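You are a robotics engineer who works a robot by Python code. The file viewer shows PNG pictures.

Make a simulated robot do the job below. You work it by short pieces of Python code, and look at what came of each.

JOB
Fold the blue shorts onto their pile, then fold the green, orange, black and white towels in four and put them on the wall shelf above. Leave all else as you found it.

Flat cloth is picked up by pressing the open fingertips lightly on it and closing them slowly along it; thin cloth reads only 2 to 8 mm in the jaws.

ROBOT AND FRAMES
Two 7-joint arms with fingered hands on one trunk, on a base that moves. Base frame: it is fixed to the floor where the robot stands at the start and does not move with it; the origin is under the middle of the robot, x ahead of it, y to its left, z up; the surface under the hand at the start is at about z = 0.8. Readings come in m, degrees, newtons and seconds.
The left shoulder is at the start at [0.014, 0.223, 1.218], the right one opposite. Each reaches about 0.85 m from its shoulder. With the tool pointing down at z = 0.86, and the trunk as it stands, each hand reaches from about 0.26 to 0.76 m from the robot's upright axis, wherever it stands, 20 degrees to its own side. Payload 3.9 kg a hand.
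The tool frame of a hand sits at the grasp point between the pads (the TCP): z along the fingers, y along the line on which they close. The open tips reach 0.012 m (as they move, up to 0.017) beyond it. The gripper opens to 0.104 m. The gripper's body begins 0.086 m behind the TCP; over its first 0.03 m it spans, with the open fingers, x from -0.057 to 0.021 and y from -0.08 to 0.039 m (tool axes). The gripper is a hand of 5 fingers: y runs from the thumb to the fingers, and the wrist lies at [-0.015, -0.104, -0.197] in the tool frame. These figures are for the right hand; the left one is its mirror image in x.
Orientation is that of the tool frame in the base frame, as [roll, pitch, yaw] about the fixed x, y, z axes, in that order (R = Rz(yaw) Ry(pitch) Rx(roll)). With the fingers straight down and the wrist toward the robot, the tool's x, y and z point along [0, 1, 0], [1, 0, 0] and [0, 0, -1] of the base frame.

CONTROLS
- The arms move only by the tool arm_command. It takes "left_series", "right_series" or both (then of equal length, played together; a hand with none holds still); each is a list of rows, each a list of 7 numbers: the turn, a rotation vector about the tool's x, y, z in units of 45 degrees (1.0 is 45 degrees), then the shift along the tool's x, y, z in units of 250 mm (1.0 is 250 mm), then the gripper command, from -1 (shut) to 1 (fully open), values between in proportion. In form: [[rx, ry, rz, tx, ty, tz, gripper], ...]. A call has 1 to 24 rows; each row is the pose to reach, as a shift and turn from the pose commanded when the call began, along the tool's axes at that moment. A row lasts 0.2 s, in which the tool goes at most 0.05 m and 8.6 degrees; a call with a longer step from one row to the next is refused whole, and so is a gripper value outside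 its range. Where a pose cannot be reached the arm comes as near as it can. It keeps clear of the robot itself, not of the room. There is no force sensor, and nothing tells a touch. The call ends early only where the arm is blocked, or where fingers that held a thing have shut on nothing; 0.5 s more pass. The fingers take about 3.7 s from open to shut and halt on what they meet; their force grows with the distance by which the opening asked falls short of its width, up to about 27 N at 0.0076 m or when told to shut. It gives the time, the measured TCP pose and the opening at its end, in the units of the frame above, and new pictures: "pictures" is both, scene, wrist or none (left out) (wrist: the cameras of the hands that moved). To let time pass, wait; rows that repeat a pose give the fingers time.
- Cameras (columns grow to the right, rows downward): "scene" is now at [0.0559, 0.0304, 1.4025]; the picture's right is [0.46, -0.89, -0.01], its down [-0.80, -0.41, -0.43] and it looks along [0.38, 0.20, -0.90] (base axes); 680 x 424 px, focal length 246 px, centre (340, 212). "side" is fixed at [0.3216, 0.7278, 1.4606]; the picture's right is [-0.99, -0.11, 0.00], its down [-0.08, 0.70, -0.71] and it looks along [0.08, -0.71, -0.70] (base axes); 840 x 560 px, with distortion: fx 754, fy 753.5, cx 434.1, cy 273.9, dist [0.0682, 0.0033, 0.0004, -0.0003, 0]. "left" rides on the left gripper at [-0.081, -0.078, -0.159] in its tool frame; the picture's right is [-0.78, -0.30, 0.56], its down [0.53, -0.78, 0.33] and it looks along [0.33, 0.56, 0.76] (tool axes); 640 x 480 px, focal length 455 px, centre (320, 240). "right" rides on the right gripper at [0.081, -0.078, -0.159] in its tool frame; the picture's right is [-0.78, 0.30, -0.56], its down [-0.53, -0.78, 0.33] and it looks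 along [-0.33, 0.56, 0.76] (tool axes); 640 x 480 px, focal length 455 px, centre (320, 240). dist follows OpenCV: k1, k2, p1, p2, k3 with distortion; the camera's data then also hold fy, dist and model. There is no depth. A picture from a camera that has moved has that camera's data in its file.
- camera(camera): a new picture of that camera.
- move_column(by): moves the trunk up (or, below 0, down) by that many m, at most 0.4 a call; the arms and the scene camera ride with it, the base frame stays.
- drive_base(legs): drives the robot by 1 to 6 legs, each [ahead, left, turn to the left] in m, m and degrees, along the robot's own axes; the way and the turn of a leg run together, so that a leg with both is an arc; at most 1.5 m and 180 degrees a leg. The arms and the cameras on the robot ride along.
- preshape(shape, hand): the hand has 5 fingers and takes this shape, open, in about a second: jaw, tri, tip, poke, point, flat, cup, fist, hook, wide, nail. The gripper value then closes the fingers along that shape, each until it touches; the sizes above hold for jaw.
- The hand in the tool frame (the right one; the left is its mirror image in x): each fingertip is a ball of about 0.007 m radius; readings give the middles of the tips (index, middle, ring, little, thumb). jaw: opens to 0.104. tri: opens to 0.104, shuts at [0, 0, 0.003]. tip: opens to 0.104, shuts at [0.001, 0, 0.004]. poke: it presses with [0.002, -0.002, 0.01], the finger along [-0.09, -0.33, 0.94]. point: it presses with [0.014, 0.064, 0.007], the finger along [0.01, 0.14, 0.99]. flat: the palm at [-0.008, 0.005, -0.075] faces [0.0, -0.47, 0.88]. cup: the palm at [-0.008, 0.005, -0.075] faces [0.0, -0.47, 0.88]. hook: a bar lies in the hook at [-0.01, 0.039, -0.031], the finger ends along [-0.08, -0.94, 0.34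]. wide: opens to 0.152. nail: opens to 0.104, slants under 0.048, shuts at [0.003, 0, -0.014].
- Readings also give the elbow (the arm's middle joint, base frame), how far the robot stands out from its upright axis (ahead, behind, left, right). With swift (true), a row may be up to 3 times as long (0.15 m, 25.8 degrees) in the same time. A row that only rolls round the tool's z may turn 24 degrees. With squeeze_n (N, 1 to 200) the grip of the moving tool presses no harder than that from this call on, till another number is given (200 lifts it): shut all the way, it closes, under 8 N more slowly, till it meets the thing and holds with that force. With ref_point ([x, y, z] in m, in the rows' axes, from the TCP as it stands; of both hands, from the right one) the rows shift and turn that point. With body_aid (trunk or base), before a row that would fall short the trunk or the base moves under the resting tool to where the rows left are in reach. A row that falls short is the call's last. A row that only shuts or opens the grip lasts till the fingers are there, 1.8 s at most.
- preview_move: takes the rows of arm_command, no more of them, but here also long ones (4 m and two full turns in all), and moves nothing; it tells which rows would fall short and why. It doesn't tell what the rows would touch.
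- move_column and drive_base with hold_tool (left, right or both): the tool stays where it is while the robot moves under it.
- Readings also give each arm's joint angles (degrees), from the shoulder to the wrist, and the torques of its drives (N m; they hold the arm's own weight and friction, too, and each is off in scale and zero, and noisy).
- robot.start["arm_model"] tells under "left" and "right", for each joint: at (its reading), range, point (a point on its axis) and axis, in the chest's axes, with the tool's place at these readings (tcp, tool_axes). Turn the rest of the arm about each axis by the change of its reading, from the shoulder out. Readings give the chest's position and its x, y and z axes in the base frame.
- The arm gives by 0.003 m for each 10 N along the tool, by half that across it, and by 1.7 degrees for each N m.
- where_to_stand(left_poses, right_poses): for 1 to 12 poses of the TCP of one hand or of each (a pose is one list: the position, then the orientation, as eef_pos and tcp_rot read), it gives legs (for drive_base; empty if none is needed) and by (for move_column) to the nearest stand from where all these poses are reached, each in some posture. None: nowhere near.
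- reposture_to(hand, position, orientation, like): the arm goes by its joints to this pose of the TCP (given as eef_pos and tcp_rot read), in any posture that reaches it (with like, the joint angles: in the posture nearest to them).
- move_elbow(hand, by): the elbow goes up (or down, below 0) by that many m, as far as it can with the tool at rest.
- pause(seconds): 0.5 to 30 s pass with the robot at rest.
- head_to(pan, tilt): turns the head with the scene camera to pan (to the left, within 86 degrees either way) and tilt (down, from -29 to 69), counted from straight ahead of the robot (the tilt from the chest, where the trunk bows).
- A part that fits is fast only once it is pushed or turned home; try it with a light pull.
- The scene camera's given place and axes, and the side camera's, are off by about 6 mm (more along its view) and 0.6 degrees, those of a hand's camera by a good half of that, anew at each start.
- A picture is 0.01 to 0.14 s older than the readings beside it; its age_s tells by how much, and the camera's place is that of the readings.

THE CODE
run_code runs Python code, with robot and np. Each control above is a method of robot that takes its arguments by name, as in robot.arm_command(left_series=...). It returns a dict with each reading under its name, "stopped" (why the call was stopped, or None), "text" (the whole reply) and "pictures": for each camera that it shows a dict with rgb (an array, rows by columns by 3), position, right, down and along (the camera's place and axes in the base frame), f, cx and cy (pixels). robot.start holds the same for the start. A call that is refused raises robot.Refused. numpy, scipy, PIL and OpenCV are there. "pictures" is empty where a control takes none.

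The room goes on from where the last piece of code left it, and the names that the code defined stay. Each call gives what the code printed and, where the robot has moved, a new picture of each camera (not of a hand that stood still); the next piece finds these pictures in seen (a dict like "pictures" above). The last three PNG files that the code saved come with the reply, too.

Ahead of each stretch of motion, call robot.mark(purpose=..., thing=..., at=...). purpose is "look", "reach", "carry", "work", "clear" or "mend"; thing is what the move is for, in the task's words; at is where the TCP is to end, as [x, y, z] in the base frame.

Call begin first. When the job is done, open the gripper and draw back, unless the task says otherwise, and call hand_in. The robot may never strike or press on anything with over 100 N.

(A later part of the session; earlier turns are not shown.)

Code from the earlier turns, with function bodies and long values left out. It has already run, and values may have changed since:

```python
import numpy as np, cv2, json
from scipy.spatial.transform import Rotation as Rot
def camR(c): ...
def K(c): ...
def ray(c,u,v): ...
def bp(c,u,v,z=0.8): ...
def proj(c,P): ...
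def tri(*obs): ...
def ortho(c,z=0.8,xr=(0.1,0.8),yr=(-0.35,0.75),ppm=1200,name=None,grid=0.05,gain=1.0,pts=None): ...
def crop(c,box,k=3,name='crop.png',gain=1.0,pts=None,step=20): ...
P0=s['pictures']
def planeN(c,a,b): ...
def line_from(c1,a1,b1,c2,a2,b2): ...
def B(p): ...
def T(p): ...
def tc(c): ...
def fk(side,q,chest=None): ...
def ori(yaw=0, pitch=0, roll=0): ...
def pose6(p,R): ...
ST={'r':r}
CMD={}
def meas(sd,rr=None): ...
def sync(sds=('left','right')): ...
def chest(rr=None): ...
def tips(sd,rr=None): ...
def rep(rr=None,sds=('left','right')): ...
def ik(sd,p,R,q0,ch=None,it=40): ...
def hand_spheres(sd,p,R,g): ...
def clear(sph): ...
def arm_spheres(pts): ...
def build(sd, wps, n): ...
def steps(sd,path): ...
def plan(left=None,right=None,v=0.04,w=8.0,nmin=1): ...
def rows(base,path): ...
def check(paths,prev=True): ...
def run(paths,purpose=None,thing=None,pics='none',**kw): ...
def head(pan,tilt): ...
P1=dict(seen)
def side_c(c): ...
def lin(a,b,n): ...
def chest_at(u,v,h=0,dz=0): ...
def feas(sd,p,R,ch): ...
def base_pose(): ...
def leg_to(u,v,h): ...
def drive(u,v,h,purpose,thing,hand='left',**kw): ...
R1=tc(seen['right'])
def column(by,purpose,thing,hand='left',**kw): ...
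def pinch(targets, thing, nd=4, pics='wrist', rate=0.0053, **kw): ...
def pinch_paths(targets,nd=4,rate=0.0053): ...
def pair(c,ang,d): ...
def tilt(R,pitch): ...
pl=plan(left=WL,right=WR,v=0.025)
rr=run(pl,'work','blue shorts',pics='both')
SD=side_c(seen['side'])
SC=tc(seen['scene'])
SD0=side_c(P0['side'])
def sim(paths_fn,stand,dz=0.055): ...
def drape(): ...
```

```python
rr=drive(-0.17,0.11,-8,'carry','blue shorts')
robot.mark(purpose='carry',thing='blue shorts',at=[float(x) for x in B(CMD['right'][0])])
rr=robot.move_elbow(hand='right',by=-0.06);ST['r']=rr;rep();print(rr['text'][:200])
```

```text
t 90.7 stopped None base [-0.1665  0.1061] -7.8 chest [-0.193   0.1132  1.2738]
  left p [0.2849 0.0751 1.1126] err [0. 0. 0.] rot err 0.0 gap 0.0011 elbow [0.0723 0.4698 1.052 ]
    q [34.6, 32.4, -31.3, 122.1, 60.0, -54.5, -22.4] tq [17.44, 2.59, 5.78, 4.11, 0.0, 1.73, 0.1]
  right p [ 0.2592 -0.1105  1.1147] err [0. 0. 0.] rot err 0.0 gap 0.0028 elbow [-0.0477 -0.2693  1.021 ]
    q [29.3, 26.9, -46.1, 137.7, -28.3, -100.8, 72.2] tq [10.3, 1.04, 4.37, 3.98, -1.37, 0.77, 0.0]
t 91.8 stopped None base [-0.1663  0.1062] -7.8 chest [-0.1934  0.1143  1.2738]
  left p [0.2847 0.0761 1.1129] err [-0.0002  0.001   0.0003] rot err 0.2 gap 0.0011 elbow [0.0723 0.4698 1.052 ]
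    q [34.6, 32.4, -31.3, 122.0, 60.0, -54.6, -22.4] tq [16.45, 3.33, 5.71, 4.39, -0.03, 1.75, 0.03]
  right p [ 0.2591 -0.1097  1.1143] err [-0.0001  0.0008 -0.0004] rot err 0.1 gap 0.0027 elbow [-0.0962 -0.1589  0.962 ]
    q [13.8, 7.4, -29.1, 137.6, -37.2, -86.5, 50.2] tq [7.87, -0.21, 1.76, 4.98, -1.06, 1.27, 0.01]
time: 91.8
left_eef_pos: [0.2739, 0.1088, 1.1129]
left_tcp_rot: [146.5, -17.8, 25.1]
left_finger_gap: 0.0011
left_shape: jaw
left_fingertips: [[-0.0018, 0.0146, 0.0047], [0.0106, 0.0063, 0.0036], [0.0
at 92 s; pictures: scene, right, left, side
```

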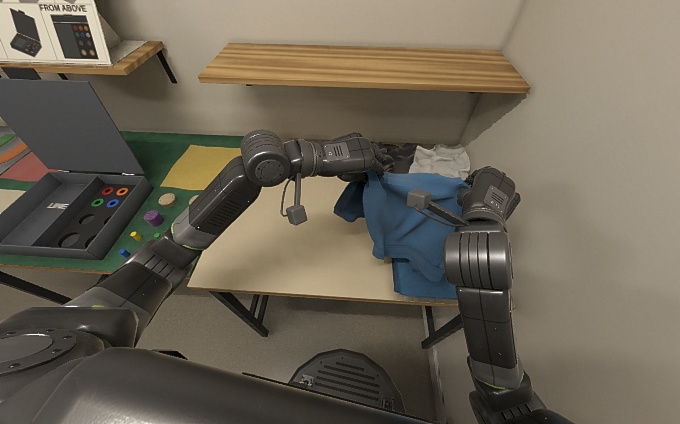

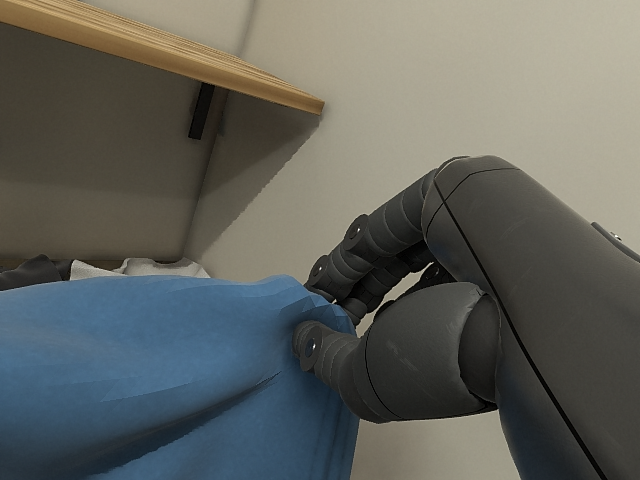

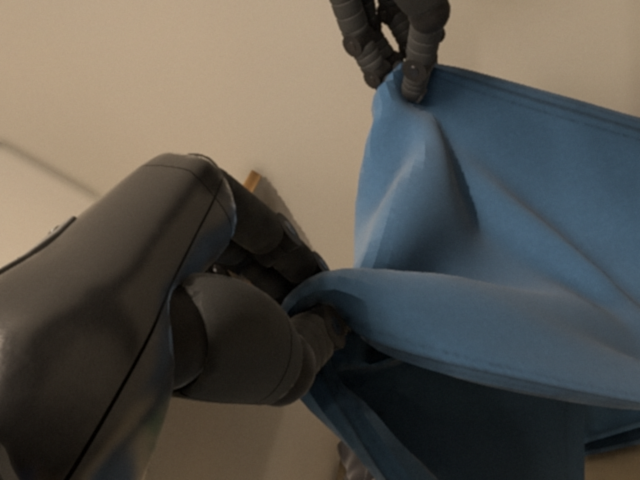

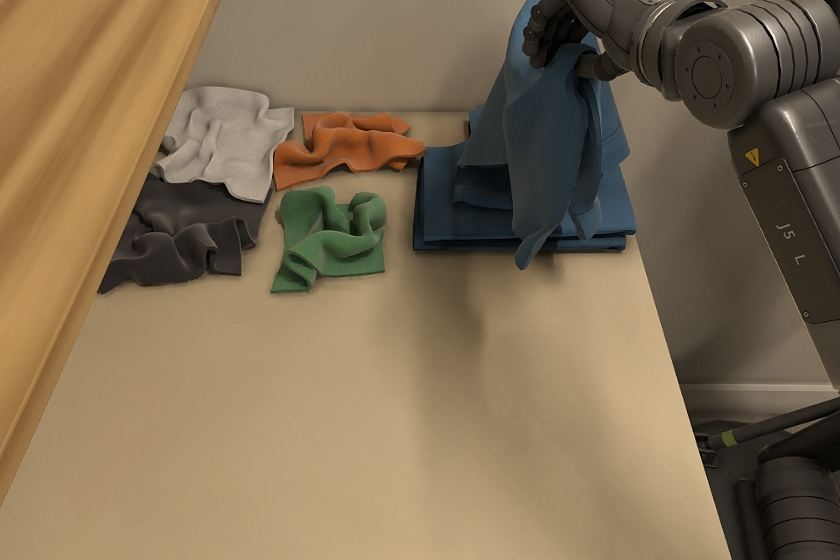

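```python
def mk(L,d=0.188,g=0.0):
    WL=[];WR=[]
    for w in L:
        c,Rl,Rr=w[:3];l,r_=pair(c,-90,d);WL.append((l,Rl,g));WR.append((r_,Rr,g))
    return WL,WR
W1=[([0.37,-0.12,1.125],tilt(ori(-78,22),22),tilt(ori(-32),50)),([0.42,-0.178,1.105],tilt(ori(-82,22),24),tilt(ori(-30),58))]
W2=[([0.36,-0.178,1.05],tilt(ori(-82,20),24),tilt(ori(-30),56)),([0.26,-0.178,0.955],tilt(ori(-82,18),22),tilt(ori(-30),45)),([0.175,-0.178,0.868],tilt(ori(-82,15),20),tilt(ori(-30),32))]
WL,WR=mk(W1);check(plan(left=WL,right=WR,v=0.025))
WL,WR=mk(W1+W2);p,h=base_pose();sim(lambda:plan(left=WL,right=WR,v=0.025),(p[0],p[1],h))
```

```text
left 12 rows ikerr 0.0000 q [ 60.   4. -44.  71.  65. -52. -47.] elbow [0.166 0.3   1.125] {}
right 12 rows ikerr 0.0000 q [ 21.  21.  -8. 101. -16. -35.  61.] elbow [-0.073 -0.247  0.997] {'wall': (0.012, 'f')}
hand-hand (np.float64(0.0858803097077381), 'knuckle', 'cam')
preview: every row is in reach
left fingertips at the last pose, as now bent (base frame): [[0.429, -0.05, 1.106], [0.439, -0.039, 1.11], [0.451, -0.031, 1.117], [0.459, -0.025, 1.134], [0.425, -0.038, 1.106]]
right fingertips at the last pose, as now bent (base frame): [[0.46, -0.22, 1.113], [0.456, -0.235, 1.106], [0.447, -0.247, 1.097], [0.435, -0.264, 1.098], [0.449, -0.218, 1.101]]
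left 33 ikerr 0.0003 {'pile': (0.055, 'th')}
     ([37.0, 31.0, -32.0, 122.0, 60.0, -56.0, -22.0], [0.08, 0.46, 1.05])
     ([54.0, 15.0, -41.0, 96.0, 58.0, -58.0, -30.0], [0.15, 0.36, 1.09])
     ([52.0, 8.0, -48.0, 85.0, 55.0, -51.0, -37.0], [0.15, 0.32, 1.08])
     ([33.0, 10.0, -54.0, 101.0, 34.0, -49.0, -25.0], [0.07, 0.34, 1.0])
     ([20.0, 10.0, -59.0, 102.0, 20.0, -46.0, -22.0], [0.0, 0.35, 0.97])
right 33 ikerr 0.0003 {'wall': (0.012, 'f'), 'pile': (0.053, 'f')}
     ([15.0, 8.0, -28.0, 138.0, -36.0, -86.0, 50.0], [-0.09, -0.17, 0.96])
     ([20.0, 19.0, -13.0, 121.0, -15.0, -62.0, 56.0], [-0.07, -0.23, 0.99])
     ([11.0, 22.0, -5.0, 109.0, -18.0, -34.0, 62.0], [-0.12, -0.25, 0.98])
     ([-14.0, 24.0, 0.0, 119.0, -19.0, -32.0, 63.0], [-0.25, -0.24, 0.98])
     ([-27.0, 26.0, 1.0, 119.0, -18.0, -32.0, 63.0], [-0.31, -0.24, 1.0])
at 94 s; pictures: scene, side
```

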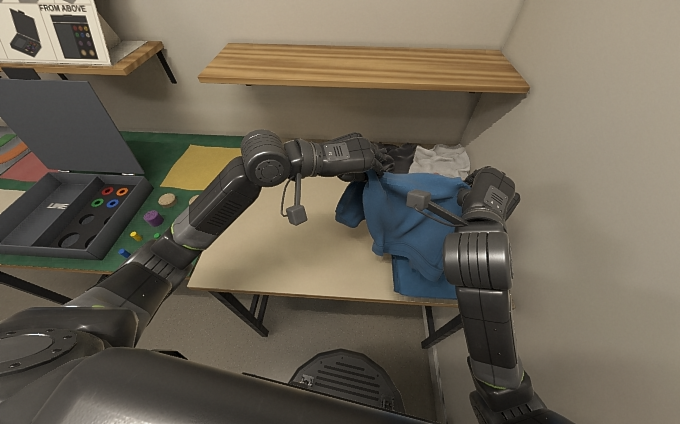

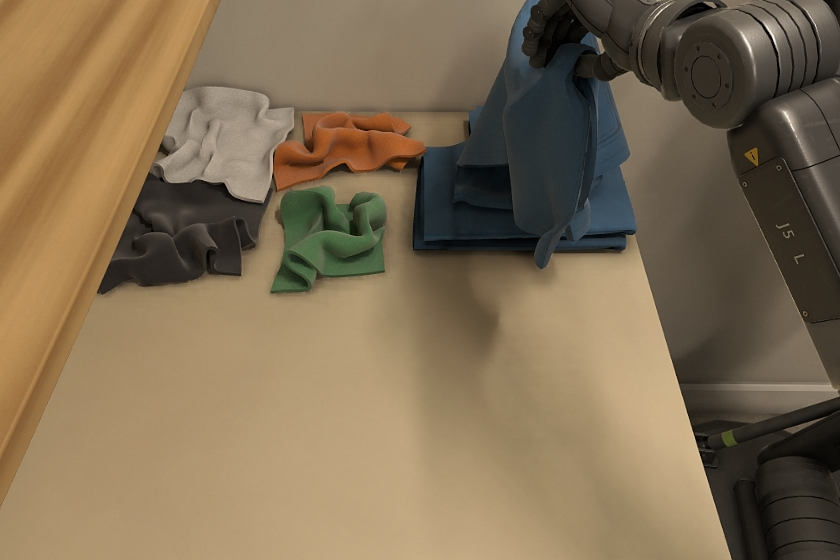

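```python
W1=[([0.35,-0.11,1.135],tilt(ori(-78,22),22),tilt(ori(-32),50)),([0.405,-0.172,1.125],tilt(ori(-84,22),24),tilt(ori(-30),58))]
WL,WR=mk(W1);pl=plan(left=WL,right=WR,v=0.022)
rr=run(pl,'carry','blue shorts',pics='both');rep()
```

```text
t 98.0 stopped None base [-0.1663  0.1062] -7.8 chest [-0.1916  0.1114  1.2734]
  left p [ 0.4057 -0.0778  1.1247] err [ 0.0007  0.0002 -0.0003] rot err 0.2 gap 0.0011 elbow [0.1704 0.3102 1.13  ]
    q [61.3, 6.3, -44.0, 75.9, 65.1, -55.6, -44.7] tq [24.8, -1.9, 5.93, 5.87, 0.34, 1.48, -0.03]
  right p [ 0.4048 -0.2671  1.1242] err [-0.0002 -0.0011 -0.0008] rot err 0.2 gap 0.0003 elbow [-0.0786 -0.2586  0.999 ]
    q [20.8, 23.7, -8.5, 107.4, -14.3, -40.4, 61.4] tq [12.04, 3.9, 4.32, 6.86, -0.75, 1.11, 0.0]
at 98 s; pictures: scene, right, left, side
```

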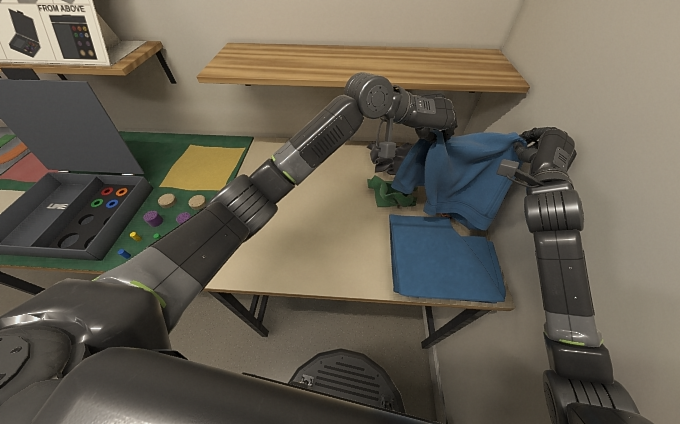

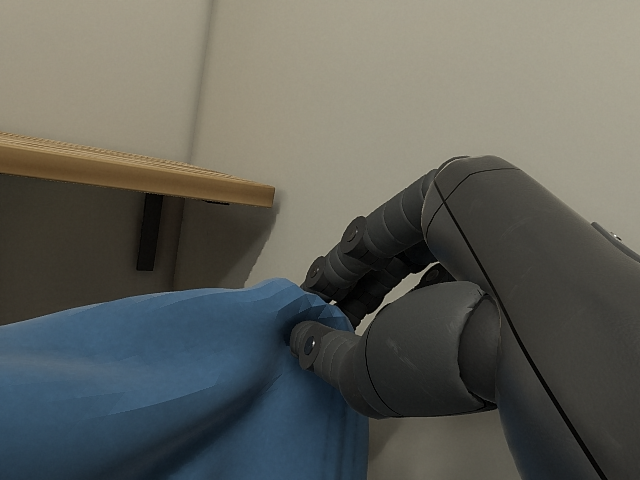

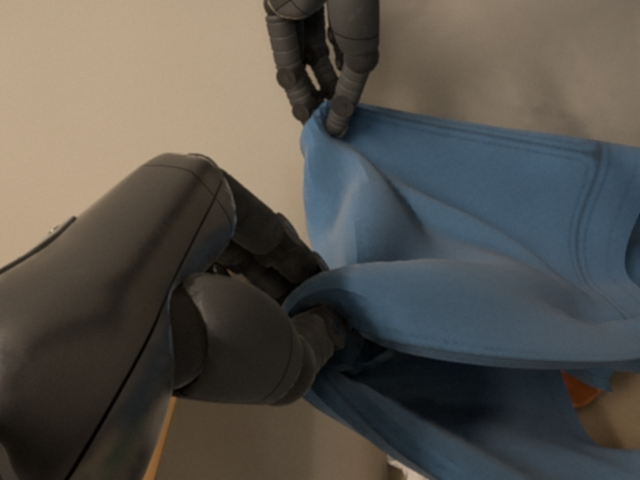

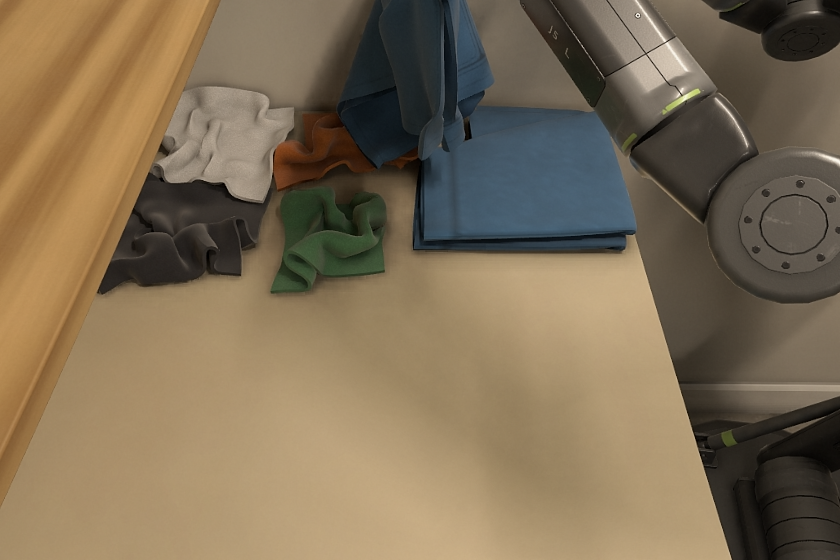

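```python
print(rr['left_fingertips'],rr['right_fingertips'])
crop(seen['side'],(310,0,530,200),5,'c3.png',gain=1.9,step=10)
crop(seen['scene'],(370,110,560,250),7,'c2.png',gain=1.6,step=10)
crop(seen['left'],(240,80,640,480),3,'c1.png',gain=1.8)
```

```text
[[-0.0018, 0.0146, 0.0047], [0.0106, 0.0063, 0.0036], [0.0271, 0.0023, -0.0002], [0.0418, 0.0048, -0.0119], [-0.0019, 0.0041, -0.0018]] [[0.0068, 0.0111, 0.0048], [-0.0109, 0.0101, 0.0037], [-0.0272, 0.0035, 0.0014], [-0.0428, 0.0052, -0.0123], [0.0009, -0.0035, 0.0018]]
at 98 s; pictures: c3.png, c2.png, c1.png
```

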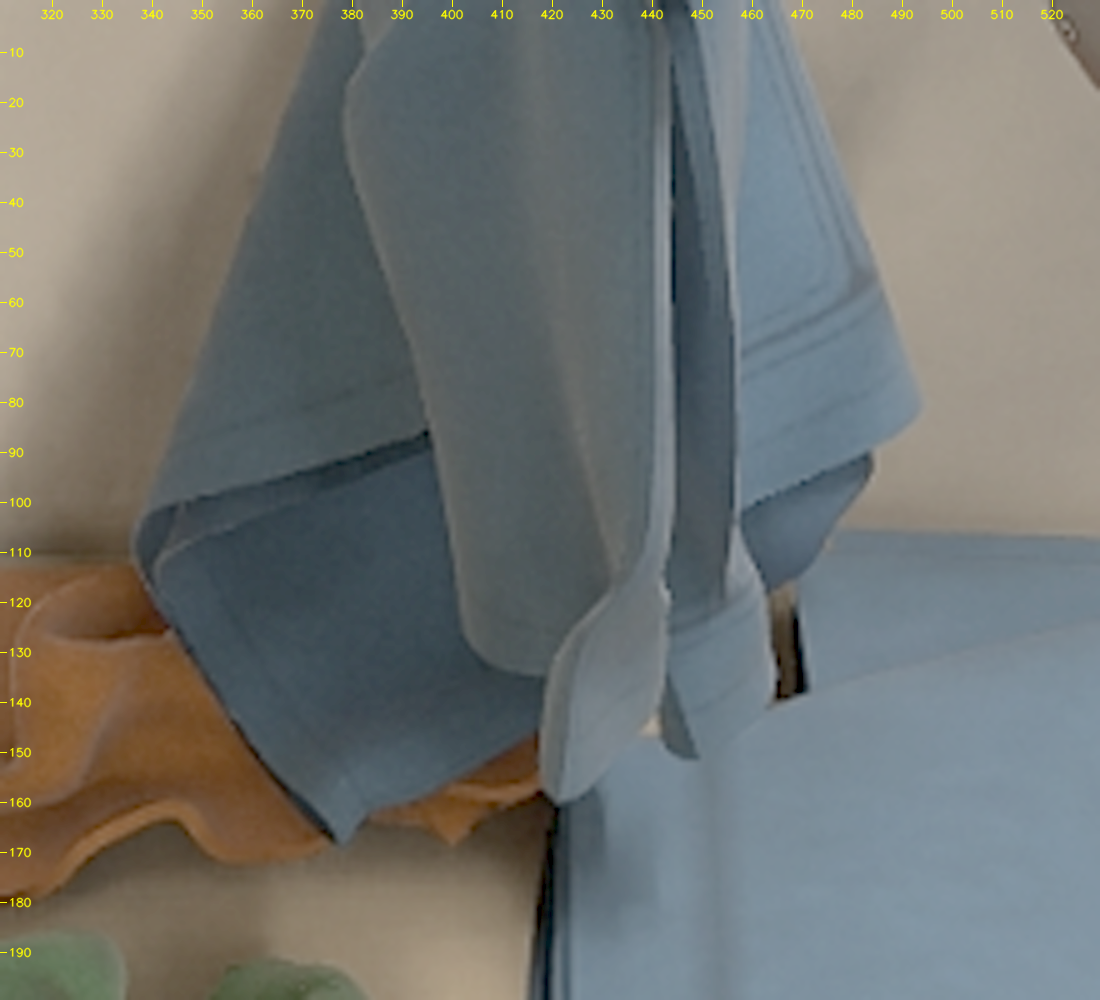

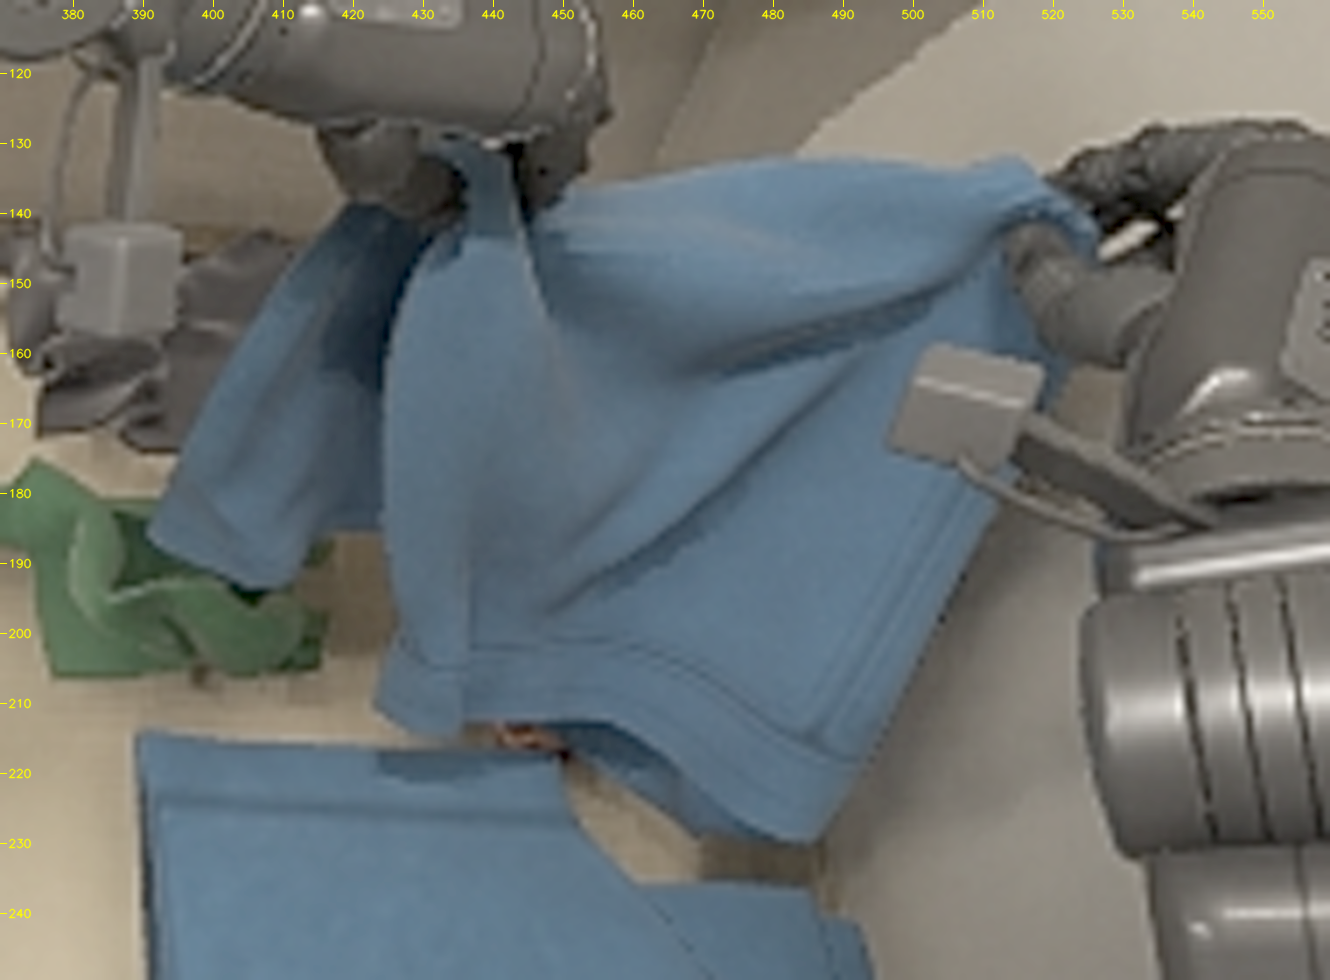

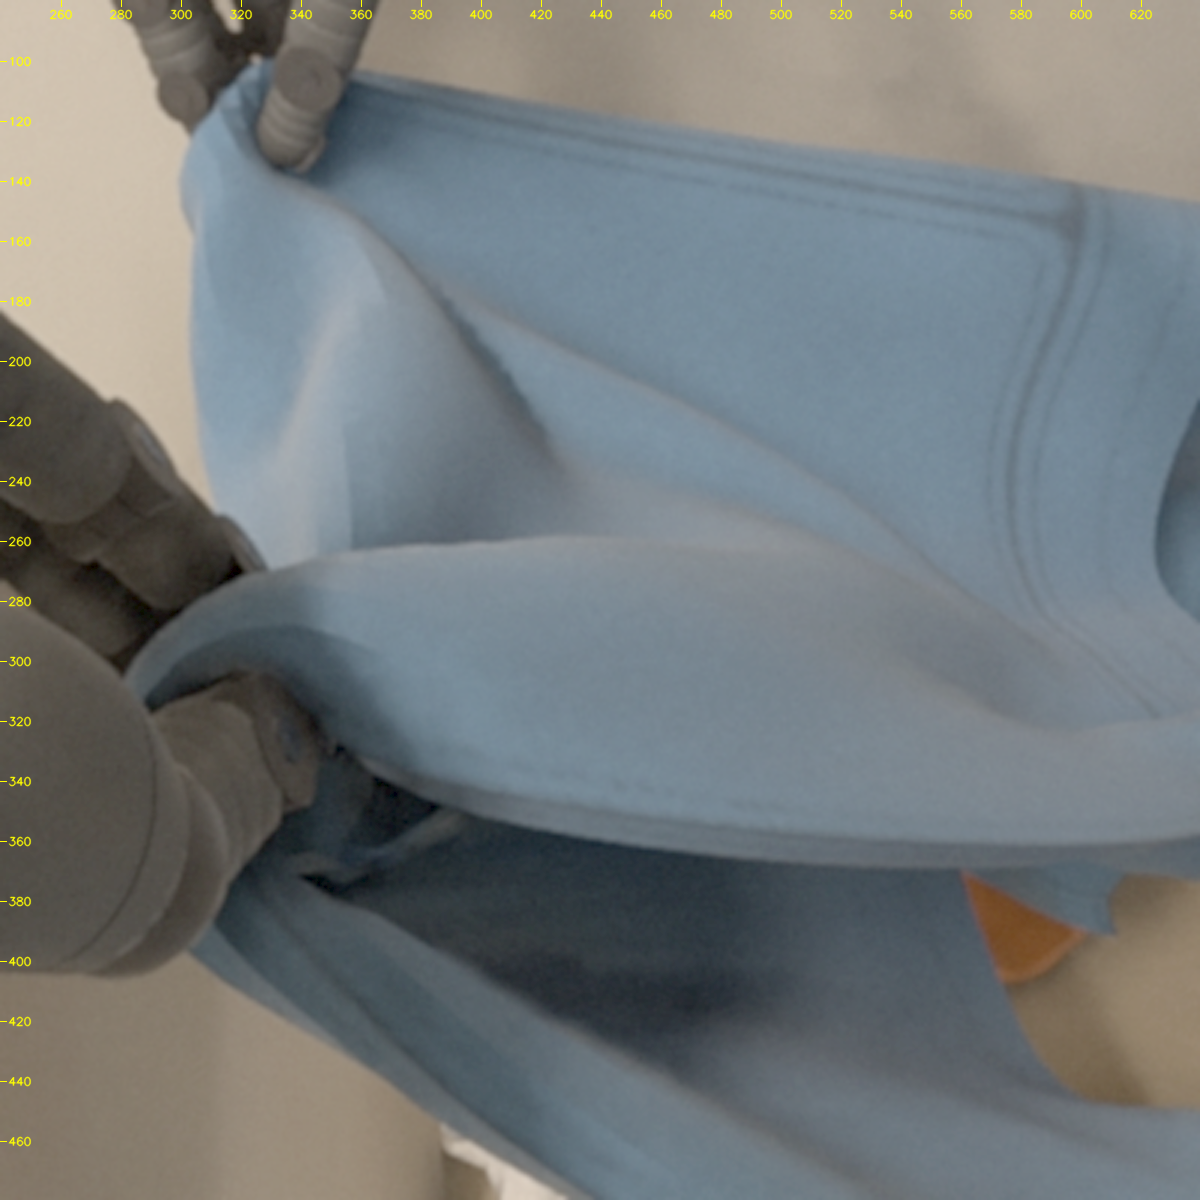

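```python
SD=side_c(seen['side']);SC=tc(seen['scene']);LC=tc(seen['left'])
print('low corner',tri((LC,611,391),(SD,378,168)))
print('waist centre',tri((SC,485,229.5),(SD,493,81)))
W1=[([0.32,-0.10,1.16],tilt(ori(-78,22),22),tilt(ori(-28),52)),([0.285,0.04,1.15],tilt(ori(-72,20),18),tilt(ori(-24),45))]
WL,WR=mk(W1,d=0.183);pl=plan(left=WL,right=WR,v=0.03);check(pl)
```

```text
low corner (array([ 0.4708, -0.1697,  0.8168]), [0.0008, 0.0008])
waist centre (array([ 0.3109, -0.2558,  0.9054]), [0.0029, 0.0029])
left 11 rows ikerr 0.0000 q [ 41.  40. -27. 125.  68. -66. -17.] elbow [0.088 0.501 1.093] {}
right 11 rows ikerr 0.0000 q [ 23.   8. -36. 135. -31. -86.  49.] elbow [-0.047 -0.167  0.98 ] {'wall': (0.01, 'elbow')}
hand-hand (np.float64(0.09235044886714489), 'knuckle', 'cam')
preview: every row is in reach
left fingertips at the last pose, as now bent (base frame): [[0.272, 0.149, 1.151], [0.281, 0.161, 1.153], [0.292, 0.172, 1.159], [0.3, 0.18, 1.175], [0.267, 0.161, 1.151]]
right fingertips at the last pose, as now bent (base frame): [[0.301, -0.015, 1.155], [0.297, -0.031, 1.15], [0.287, -0.044, 1.143], [0.276, -0.061, 1.149], [0.288, -0.015, 1.146]]
at 100 s; pictures: scene, side
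```

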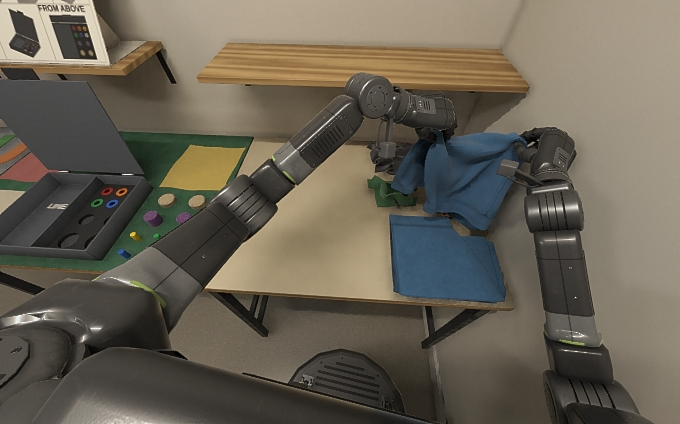

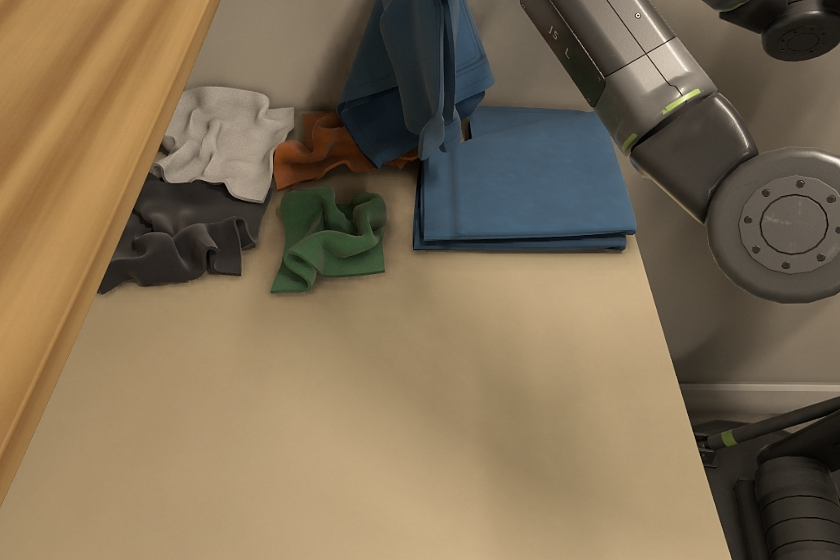

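```python
W1=[([0.365,-0.085,1.165],tilt(ori(-78,22),22),tilt(ori(-28),54)),([0.29,0.04,1.155],tilt(ori(-72,20),18),tilt(ori(-24),46))]
WL,WR=mk(W1,d=0.183);pl=plan(left=WL,right=WR,v=0.03);check(pl,prev=False)
rr=run(pl,'mend','blue shorts');rep()
if not rr['stopped']:
    rr=drive(-0.15,0.27,0,'mend','blue shorts')
```

```text
left 11 rows ikerr 0.0000 q [ 43.  39. -27. 124.  68. -66. -17.] elbow [0.092 0.5   1.096] {}
right 11 rows ikerr 0.0000 q [ 23.   6. -35. 134. -32. -84.  48.] elbow [-0.047 -0.159  0.979] {'wall': (0.02, 'elbow')}
hand-hand (np.float64(0.09334850407539008), 'knuckle', 'cam')
t 103.4 stopped None base [-0.1663  0.1062] -7.8 chest [-0.1927  0.1141  1.2736]
  left p [0.2904 0.1333 1.1545] err [ 0.0004  0.0018 -0.0005] rot err 0.2 gap 0.0011 elbow [0.0911 0.5008 1.096 ]
    q [42.8, 39.2, -26.9, 123.8, 68.0, -66.0, -16.9] tq [16.81, 3.66, 5.78, 3.2, -0.23, 1.64, 0.1]
  right p [ 0.2901 -0.0509  1.1545] err [ 0.0001  0.0006 -0.0005] rot err 0.3 gap 0.0 elbow [-0.0344 -0.1903  0.993 ]
    q [26.9, 12.0, -38.9, 134.3, -29.8, -87.8, 54.5] tq [9.76, -0.32, 2.99, 4.69, -1.1, 1.15, -0.02]
t 105.5 stopped None base [-0.1447  0.2722] -0.7 chest [-0.176   0.2768  1.2736]
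  left p [0.3004 0.3571 1.1546] err [0. 0. 0.] rot err 0.0 gap 0.0007 elbow [0.0565 0.6952 1.096 ]
    q [42.9, 39.1, -27.0, 123.8, 67.8, -66.0, -16.7] tq [17.37, 4.23, 6.06, 2.8, -0.15, 1.72, 0.02]
  right p [0.324  0.176  1.1548] err [0. 0. 0.] rot err 0.0 gap 0.0 elbow [ 0.0205 -0.0054  0.993 ]
    q [27.0, 11.9, -38.9, 134.2, -29.9, -87.9, 54.4] tq [10.26, -0.53, 3.15, 5.0, -1.14, 1.13, 0.02]
at 106 s; pictures: scene, right, left, side
```

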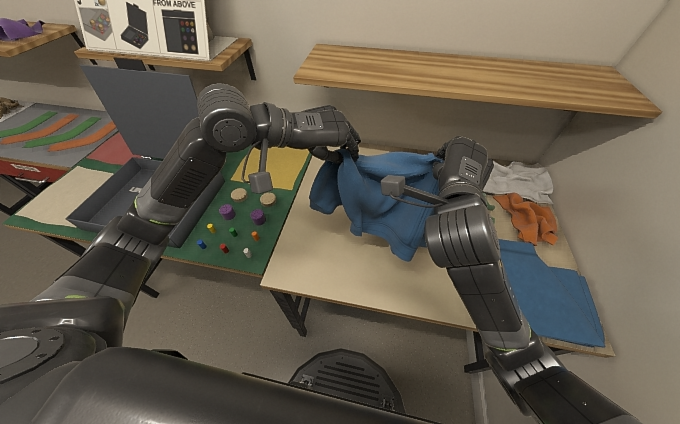

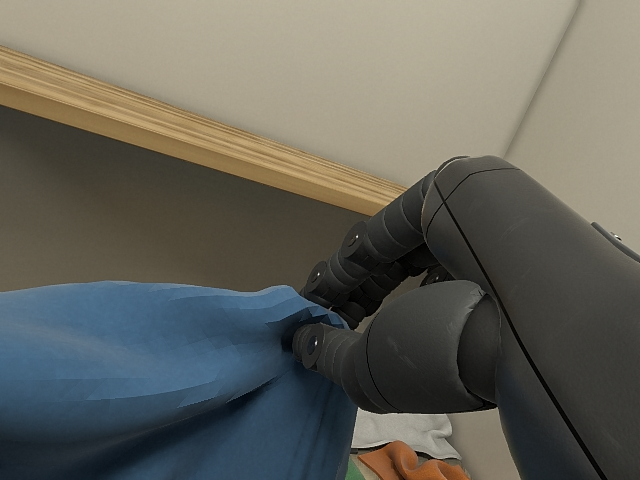

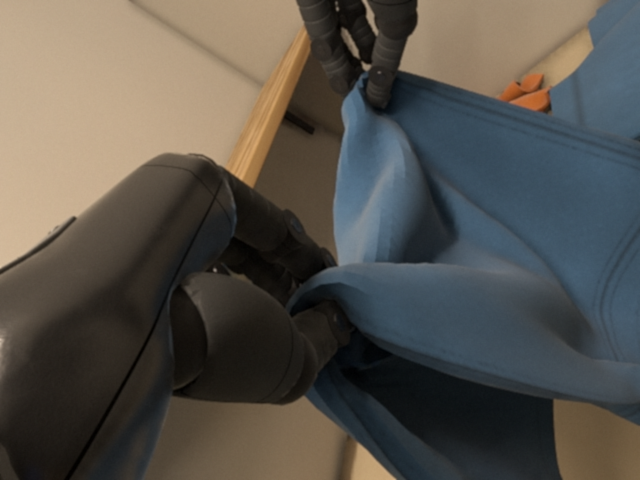

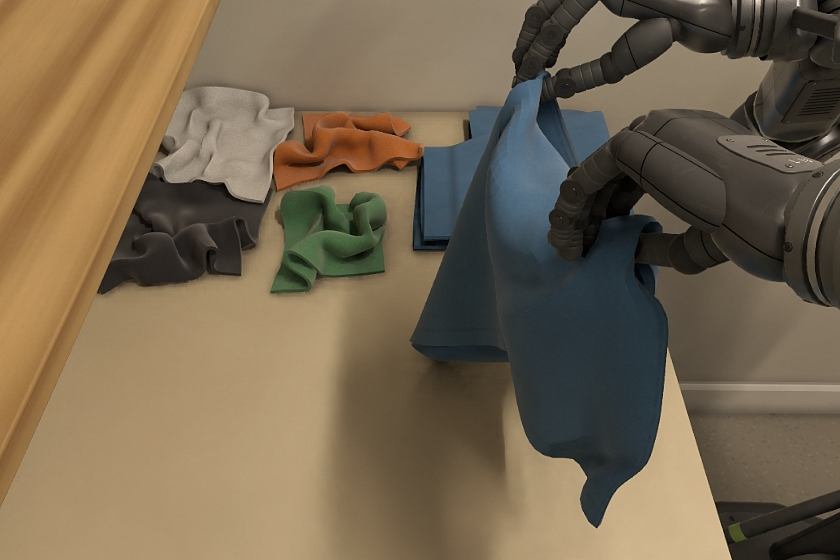

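```python
W=[([0.37,0.268,1.03],tilt(ori(-70,18),14),tilt(ori(-20),36)),([0.485,0.27,0.865],tilt(ori(-65,12),12),tilt(ori(-14),22))]
WL,WR=mk(W,d=0.18);pl=plan(left=WL,right=WR,v=0.03);check(pl)
rr=run(pl,'mend','blue shorts',pics='both');rep()
ortho(tc(rr['pictures']['scene']),z=0.805,xr=(0.1,0.75),yr=(-0.05,0.65),name='o2.png',ppm=1400)
```

```text
left 15 rows ikerr 0.0000 q [ 47.  14. -36.  47.  80. -49. -75.] elbow [0.111 0.563 1.067] {}
right 15 rows ikerr 0.0000 q [ 35.   6. -41.  69. -21. -54.  65.] elbow [0.058 0.028 1.014] {}
hand-hand (np.float64(0.08001621482531043), 'knuckle', 'cam')
preview: every row is in reach
left fingertips at the last pose, as now bent (base frame): [[0.445, 0.396, 0.863], [0.453, 0.414, 0.866], [0.464, 0.424, 0.872], [0.474, 0.432, 0.886], [0.437, 0.408, 0.866]]
right fingertips at the last pose, as now bent (base frame): [[0.472, 0.239, 0.864], [0.47, 0.222, 0.862], [0.458, 0.206, 0.863], [0.454, 0.191, 0.873], [0.457, 0.234, 0.86]]
t 111.6 stopped None base [-0.1447  0.2721] -0.7 chest [-0.1744  0.2747  1.274 ]
  left p [0.4849 0.3576 0.8654] err [-0.0001 -0.0024  0.0004] rot err 0.1 gap 0.0008 elbow [0.1084 0.5632 1.065 ]
    q [46.4, 14.2, -35.7, 48.3, 79.8, -48.6, -74.2] tq [23.32, 1.74, 3.58, 7.53, 0.63, 0.87, 0.1]
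  right p [0.4848 0.1784 0.8647] err [-0.0002 -0.0016 -0.0003] rot err 0.2 gap 0.0 elbow [0.0588 0.0203 1.015 ]
    q [34.9, 7.4, -43.1, 69.5, -20.6, -54.6, 67.1] tq [14.34, -1.74, 3.26, 6.21, -0.78, 0.33, -0.09]
at 112 s; pictures: scene, right, left, side, o2.png
```

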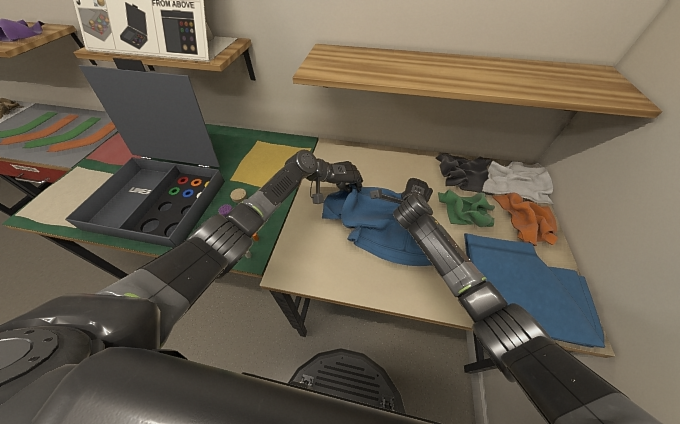

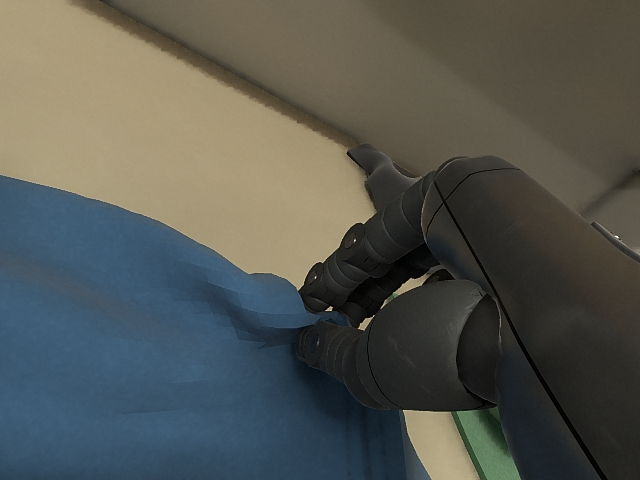

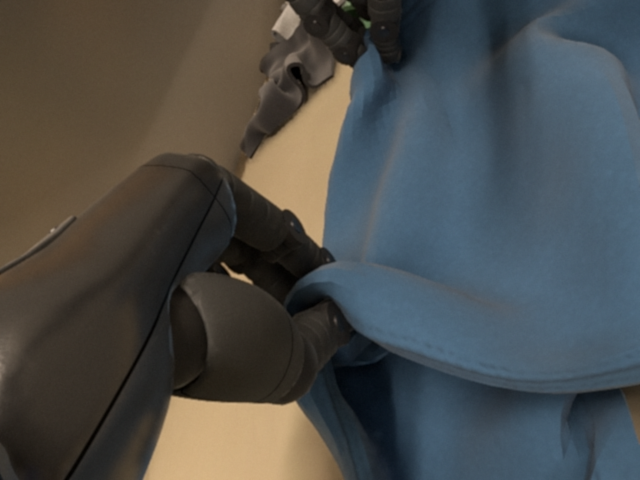

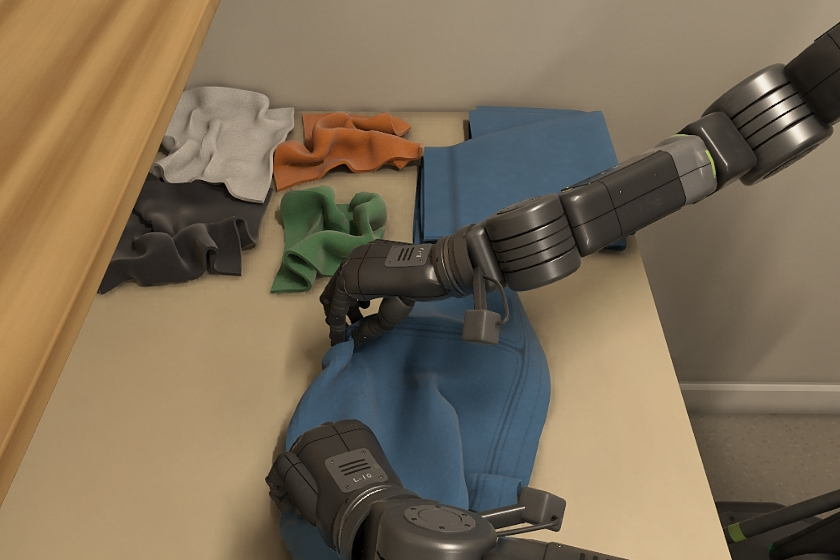

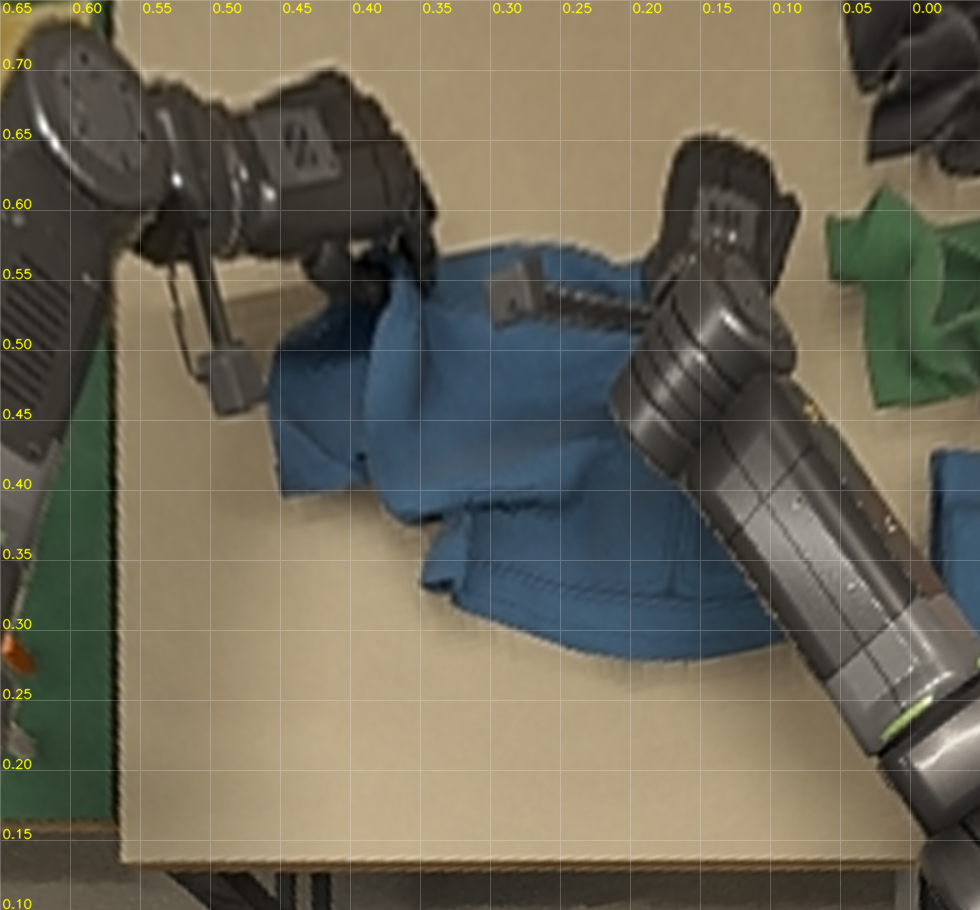

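```python
pl=plan(left=[([0.485,0.365,0.868],None,0.03,0.35),([0.45,0.44,0.93],ori(-50,10),0.055,0.7),([0.38,0.52,0.95],ori(-40,5),0.06,1.0)],
        right=[([0.485,0.175,0.868],None,0.03,0.35),([0.46,0.14,0.94],ori(-5,20),0.055,0.7),([0.37,0.05,1.02],ori(5,25),0.07,1.0)],v=0.035,nmin=14)
check(pl)
rr=run(pl,'mend','blue shorts');rep()
if not rr['stopped']:
    rr=drive(-0.16,0.11,0,'mend','blue shorts')
    ortho(tc(rr['pictures']['scene']),z=0.81,xr=(0.1,0.75),yr=(-0.25,0.6),name='o2.png',ppm=1400)
```

```text
left 15 rows ikerr 0.0001 q [ 35.  45. -32.  92.  66. -61. -17.] elbow [0.019 0.721 1.09 ] {}
right 15 rows ikerr 0.0000 q [ 26.  45. -33. 119.  14. -61.  44.] elbow [-0.021 -0.175  1.067] {}
hand-hand (np.float64(0.08013945691314497), 'knuckle', 'cam')
preview: every row is in reach
left fingertips at the last pose, as now bent (base frame): [[0.328, 0.547, 0.946], [0.328, 0.566, 0.948], [0.335, 0.58, 0.951], [0.344, 0.592, 0.963], [0.317, 0.553, 0.952]]
right fingertips at the last pose, as now bent (base frame): [[0.37, 0.1, 1.019], [0.374, 0.081, 1.019], [0.368, 0.064, 1.019], [0.367, 0.049, 1.031], [0.36, 0.089, 1.015]]
t 116.2 stopped None base [-0.1447  0.2722] -0.7 chest [-0.1756  0.2748  1.2738]
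  left p [0.3805 0.5183 0.9502] err [ 0.0005 -0.0017  0.0002] rot err 0.2 gap 0.0592 elbow [0.0179 0.7178 1.086 ]
    q [34.8, 44.5, -31.5, 92.6, 65.0, -61.7, -16.8] tq [18.51, 7.98, 6.6, 4.74, 0.34, 1.14, 0.02]
  right p [0.37   0.0486 1.0196] err [-0.     -0.0014 -0.0004] rot err 0.1 gap 0.0689 elbow [-0.022  -0.1787  1.071 ]
    q [26.5, 46.1, -33.7, 119.2, 14.3, -60.9, 45.4] tq [9.85, 5.62, 5.71, 4.33, -0.64, 0.61, 0.05]
t 121.0 stopped stopped in leg 1: the robot was blocked (the scanner: something stands in an arm's way); the commanded pose is now the measured one base [-0.1579  0.1891] -0.1 chest [-0.1844  0.1897  1.2738]
  left p [0.3699 0.4371 0.9504] err [0. 0. 0.] rot err 0.0 gap 0.0592 elbow [0.0071 0.6345 1.086 ]
    q [34.8, 44.5, -31.5, 92.6, 65.0, -61.7, -16.8] tq [18.21, 8.88, 6.59, 5.27, 0.23, 1.19, 0.02]
  right p [ 0.363  -0.0326  1.0199] err [0. 0. 0.] rot err 0.0 gap 0.0689 elbow [-0.0268 -0.2627  1.071 ]
    q [26.5, 46.1, -33.7, 119.2, 14.3, -61.0, 45.4] tq [9.88, 5.09, 5.75, 4.2, -0.73, 0.74, 0.02]
at 121 s; pictures: scene, right, left, side, o2.png
```

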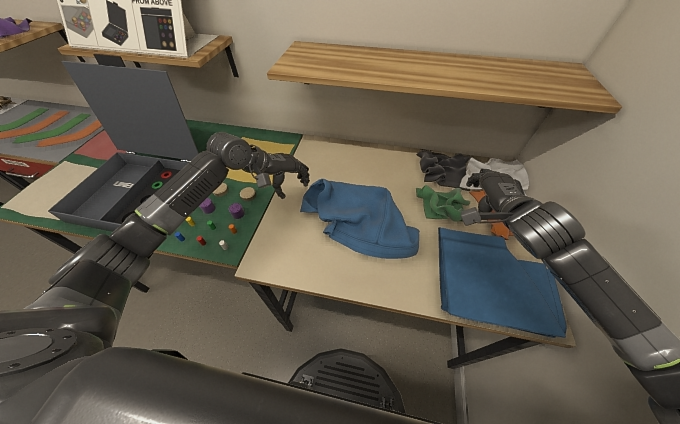

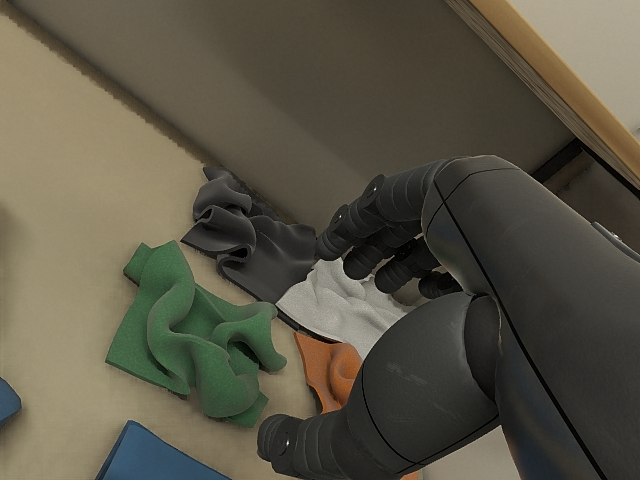

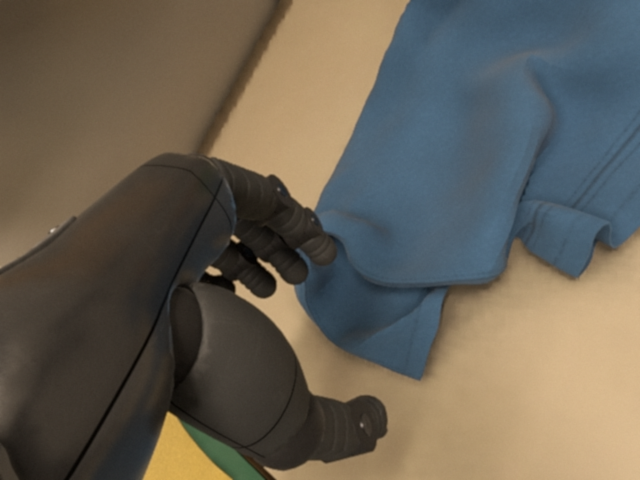

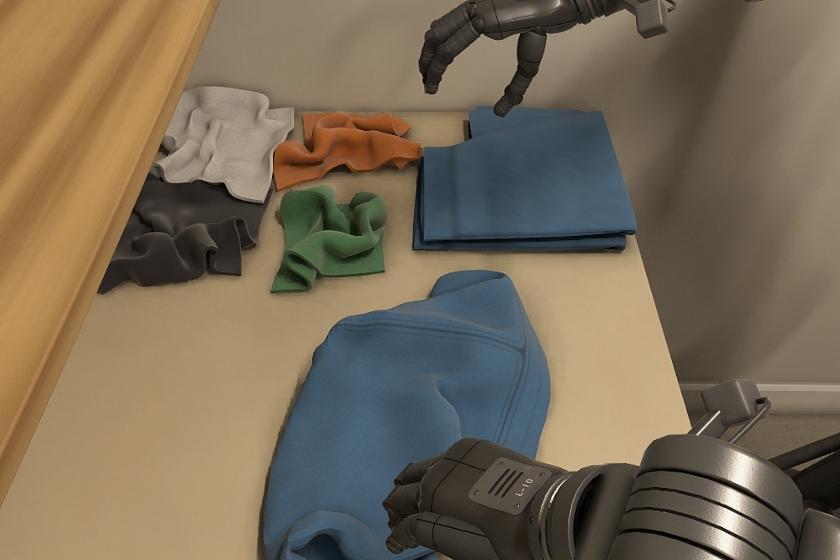

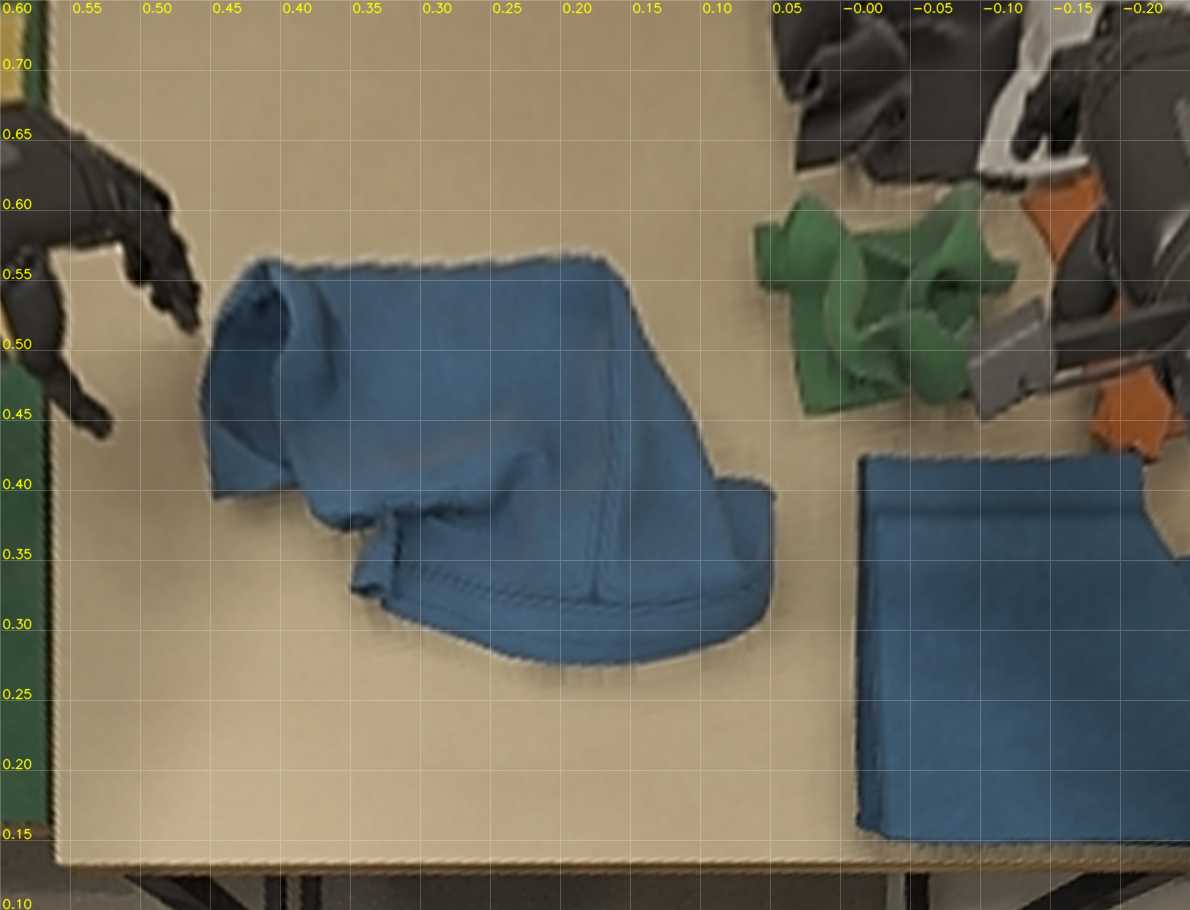

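```python
SD=side_c(seen['side']);SC=tc(seen['scene'])
crop(SD,(380,250,580,460),5,'c1.png',gain=1.6,step=10)
crop(SC,(295,170,430,270),10,'c2.png',gain=1.6,step=10)
```

```text
at 121 s; pictures: c1.png, c2.png
```

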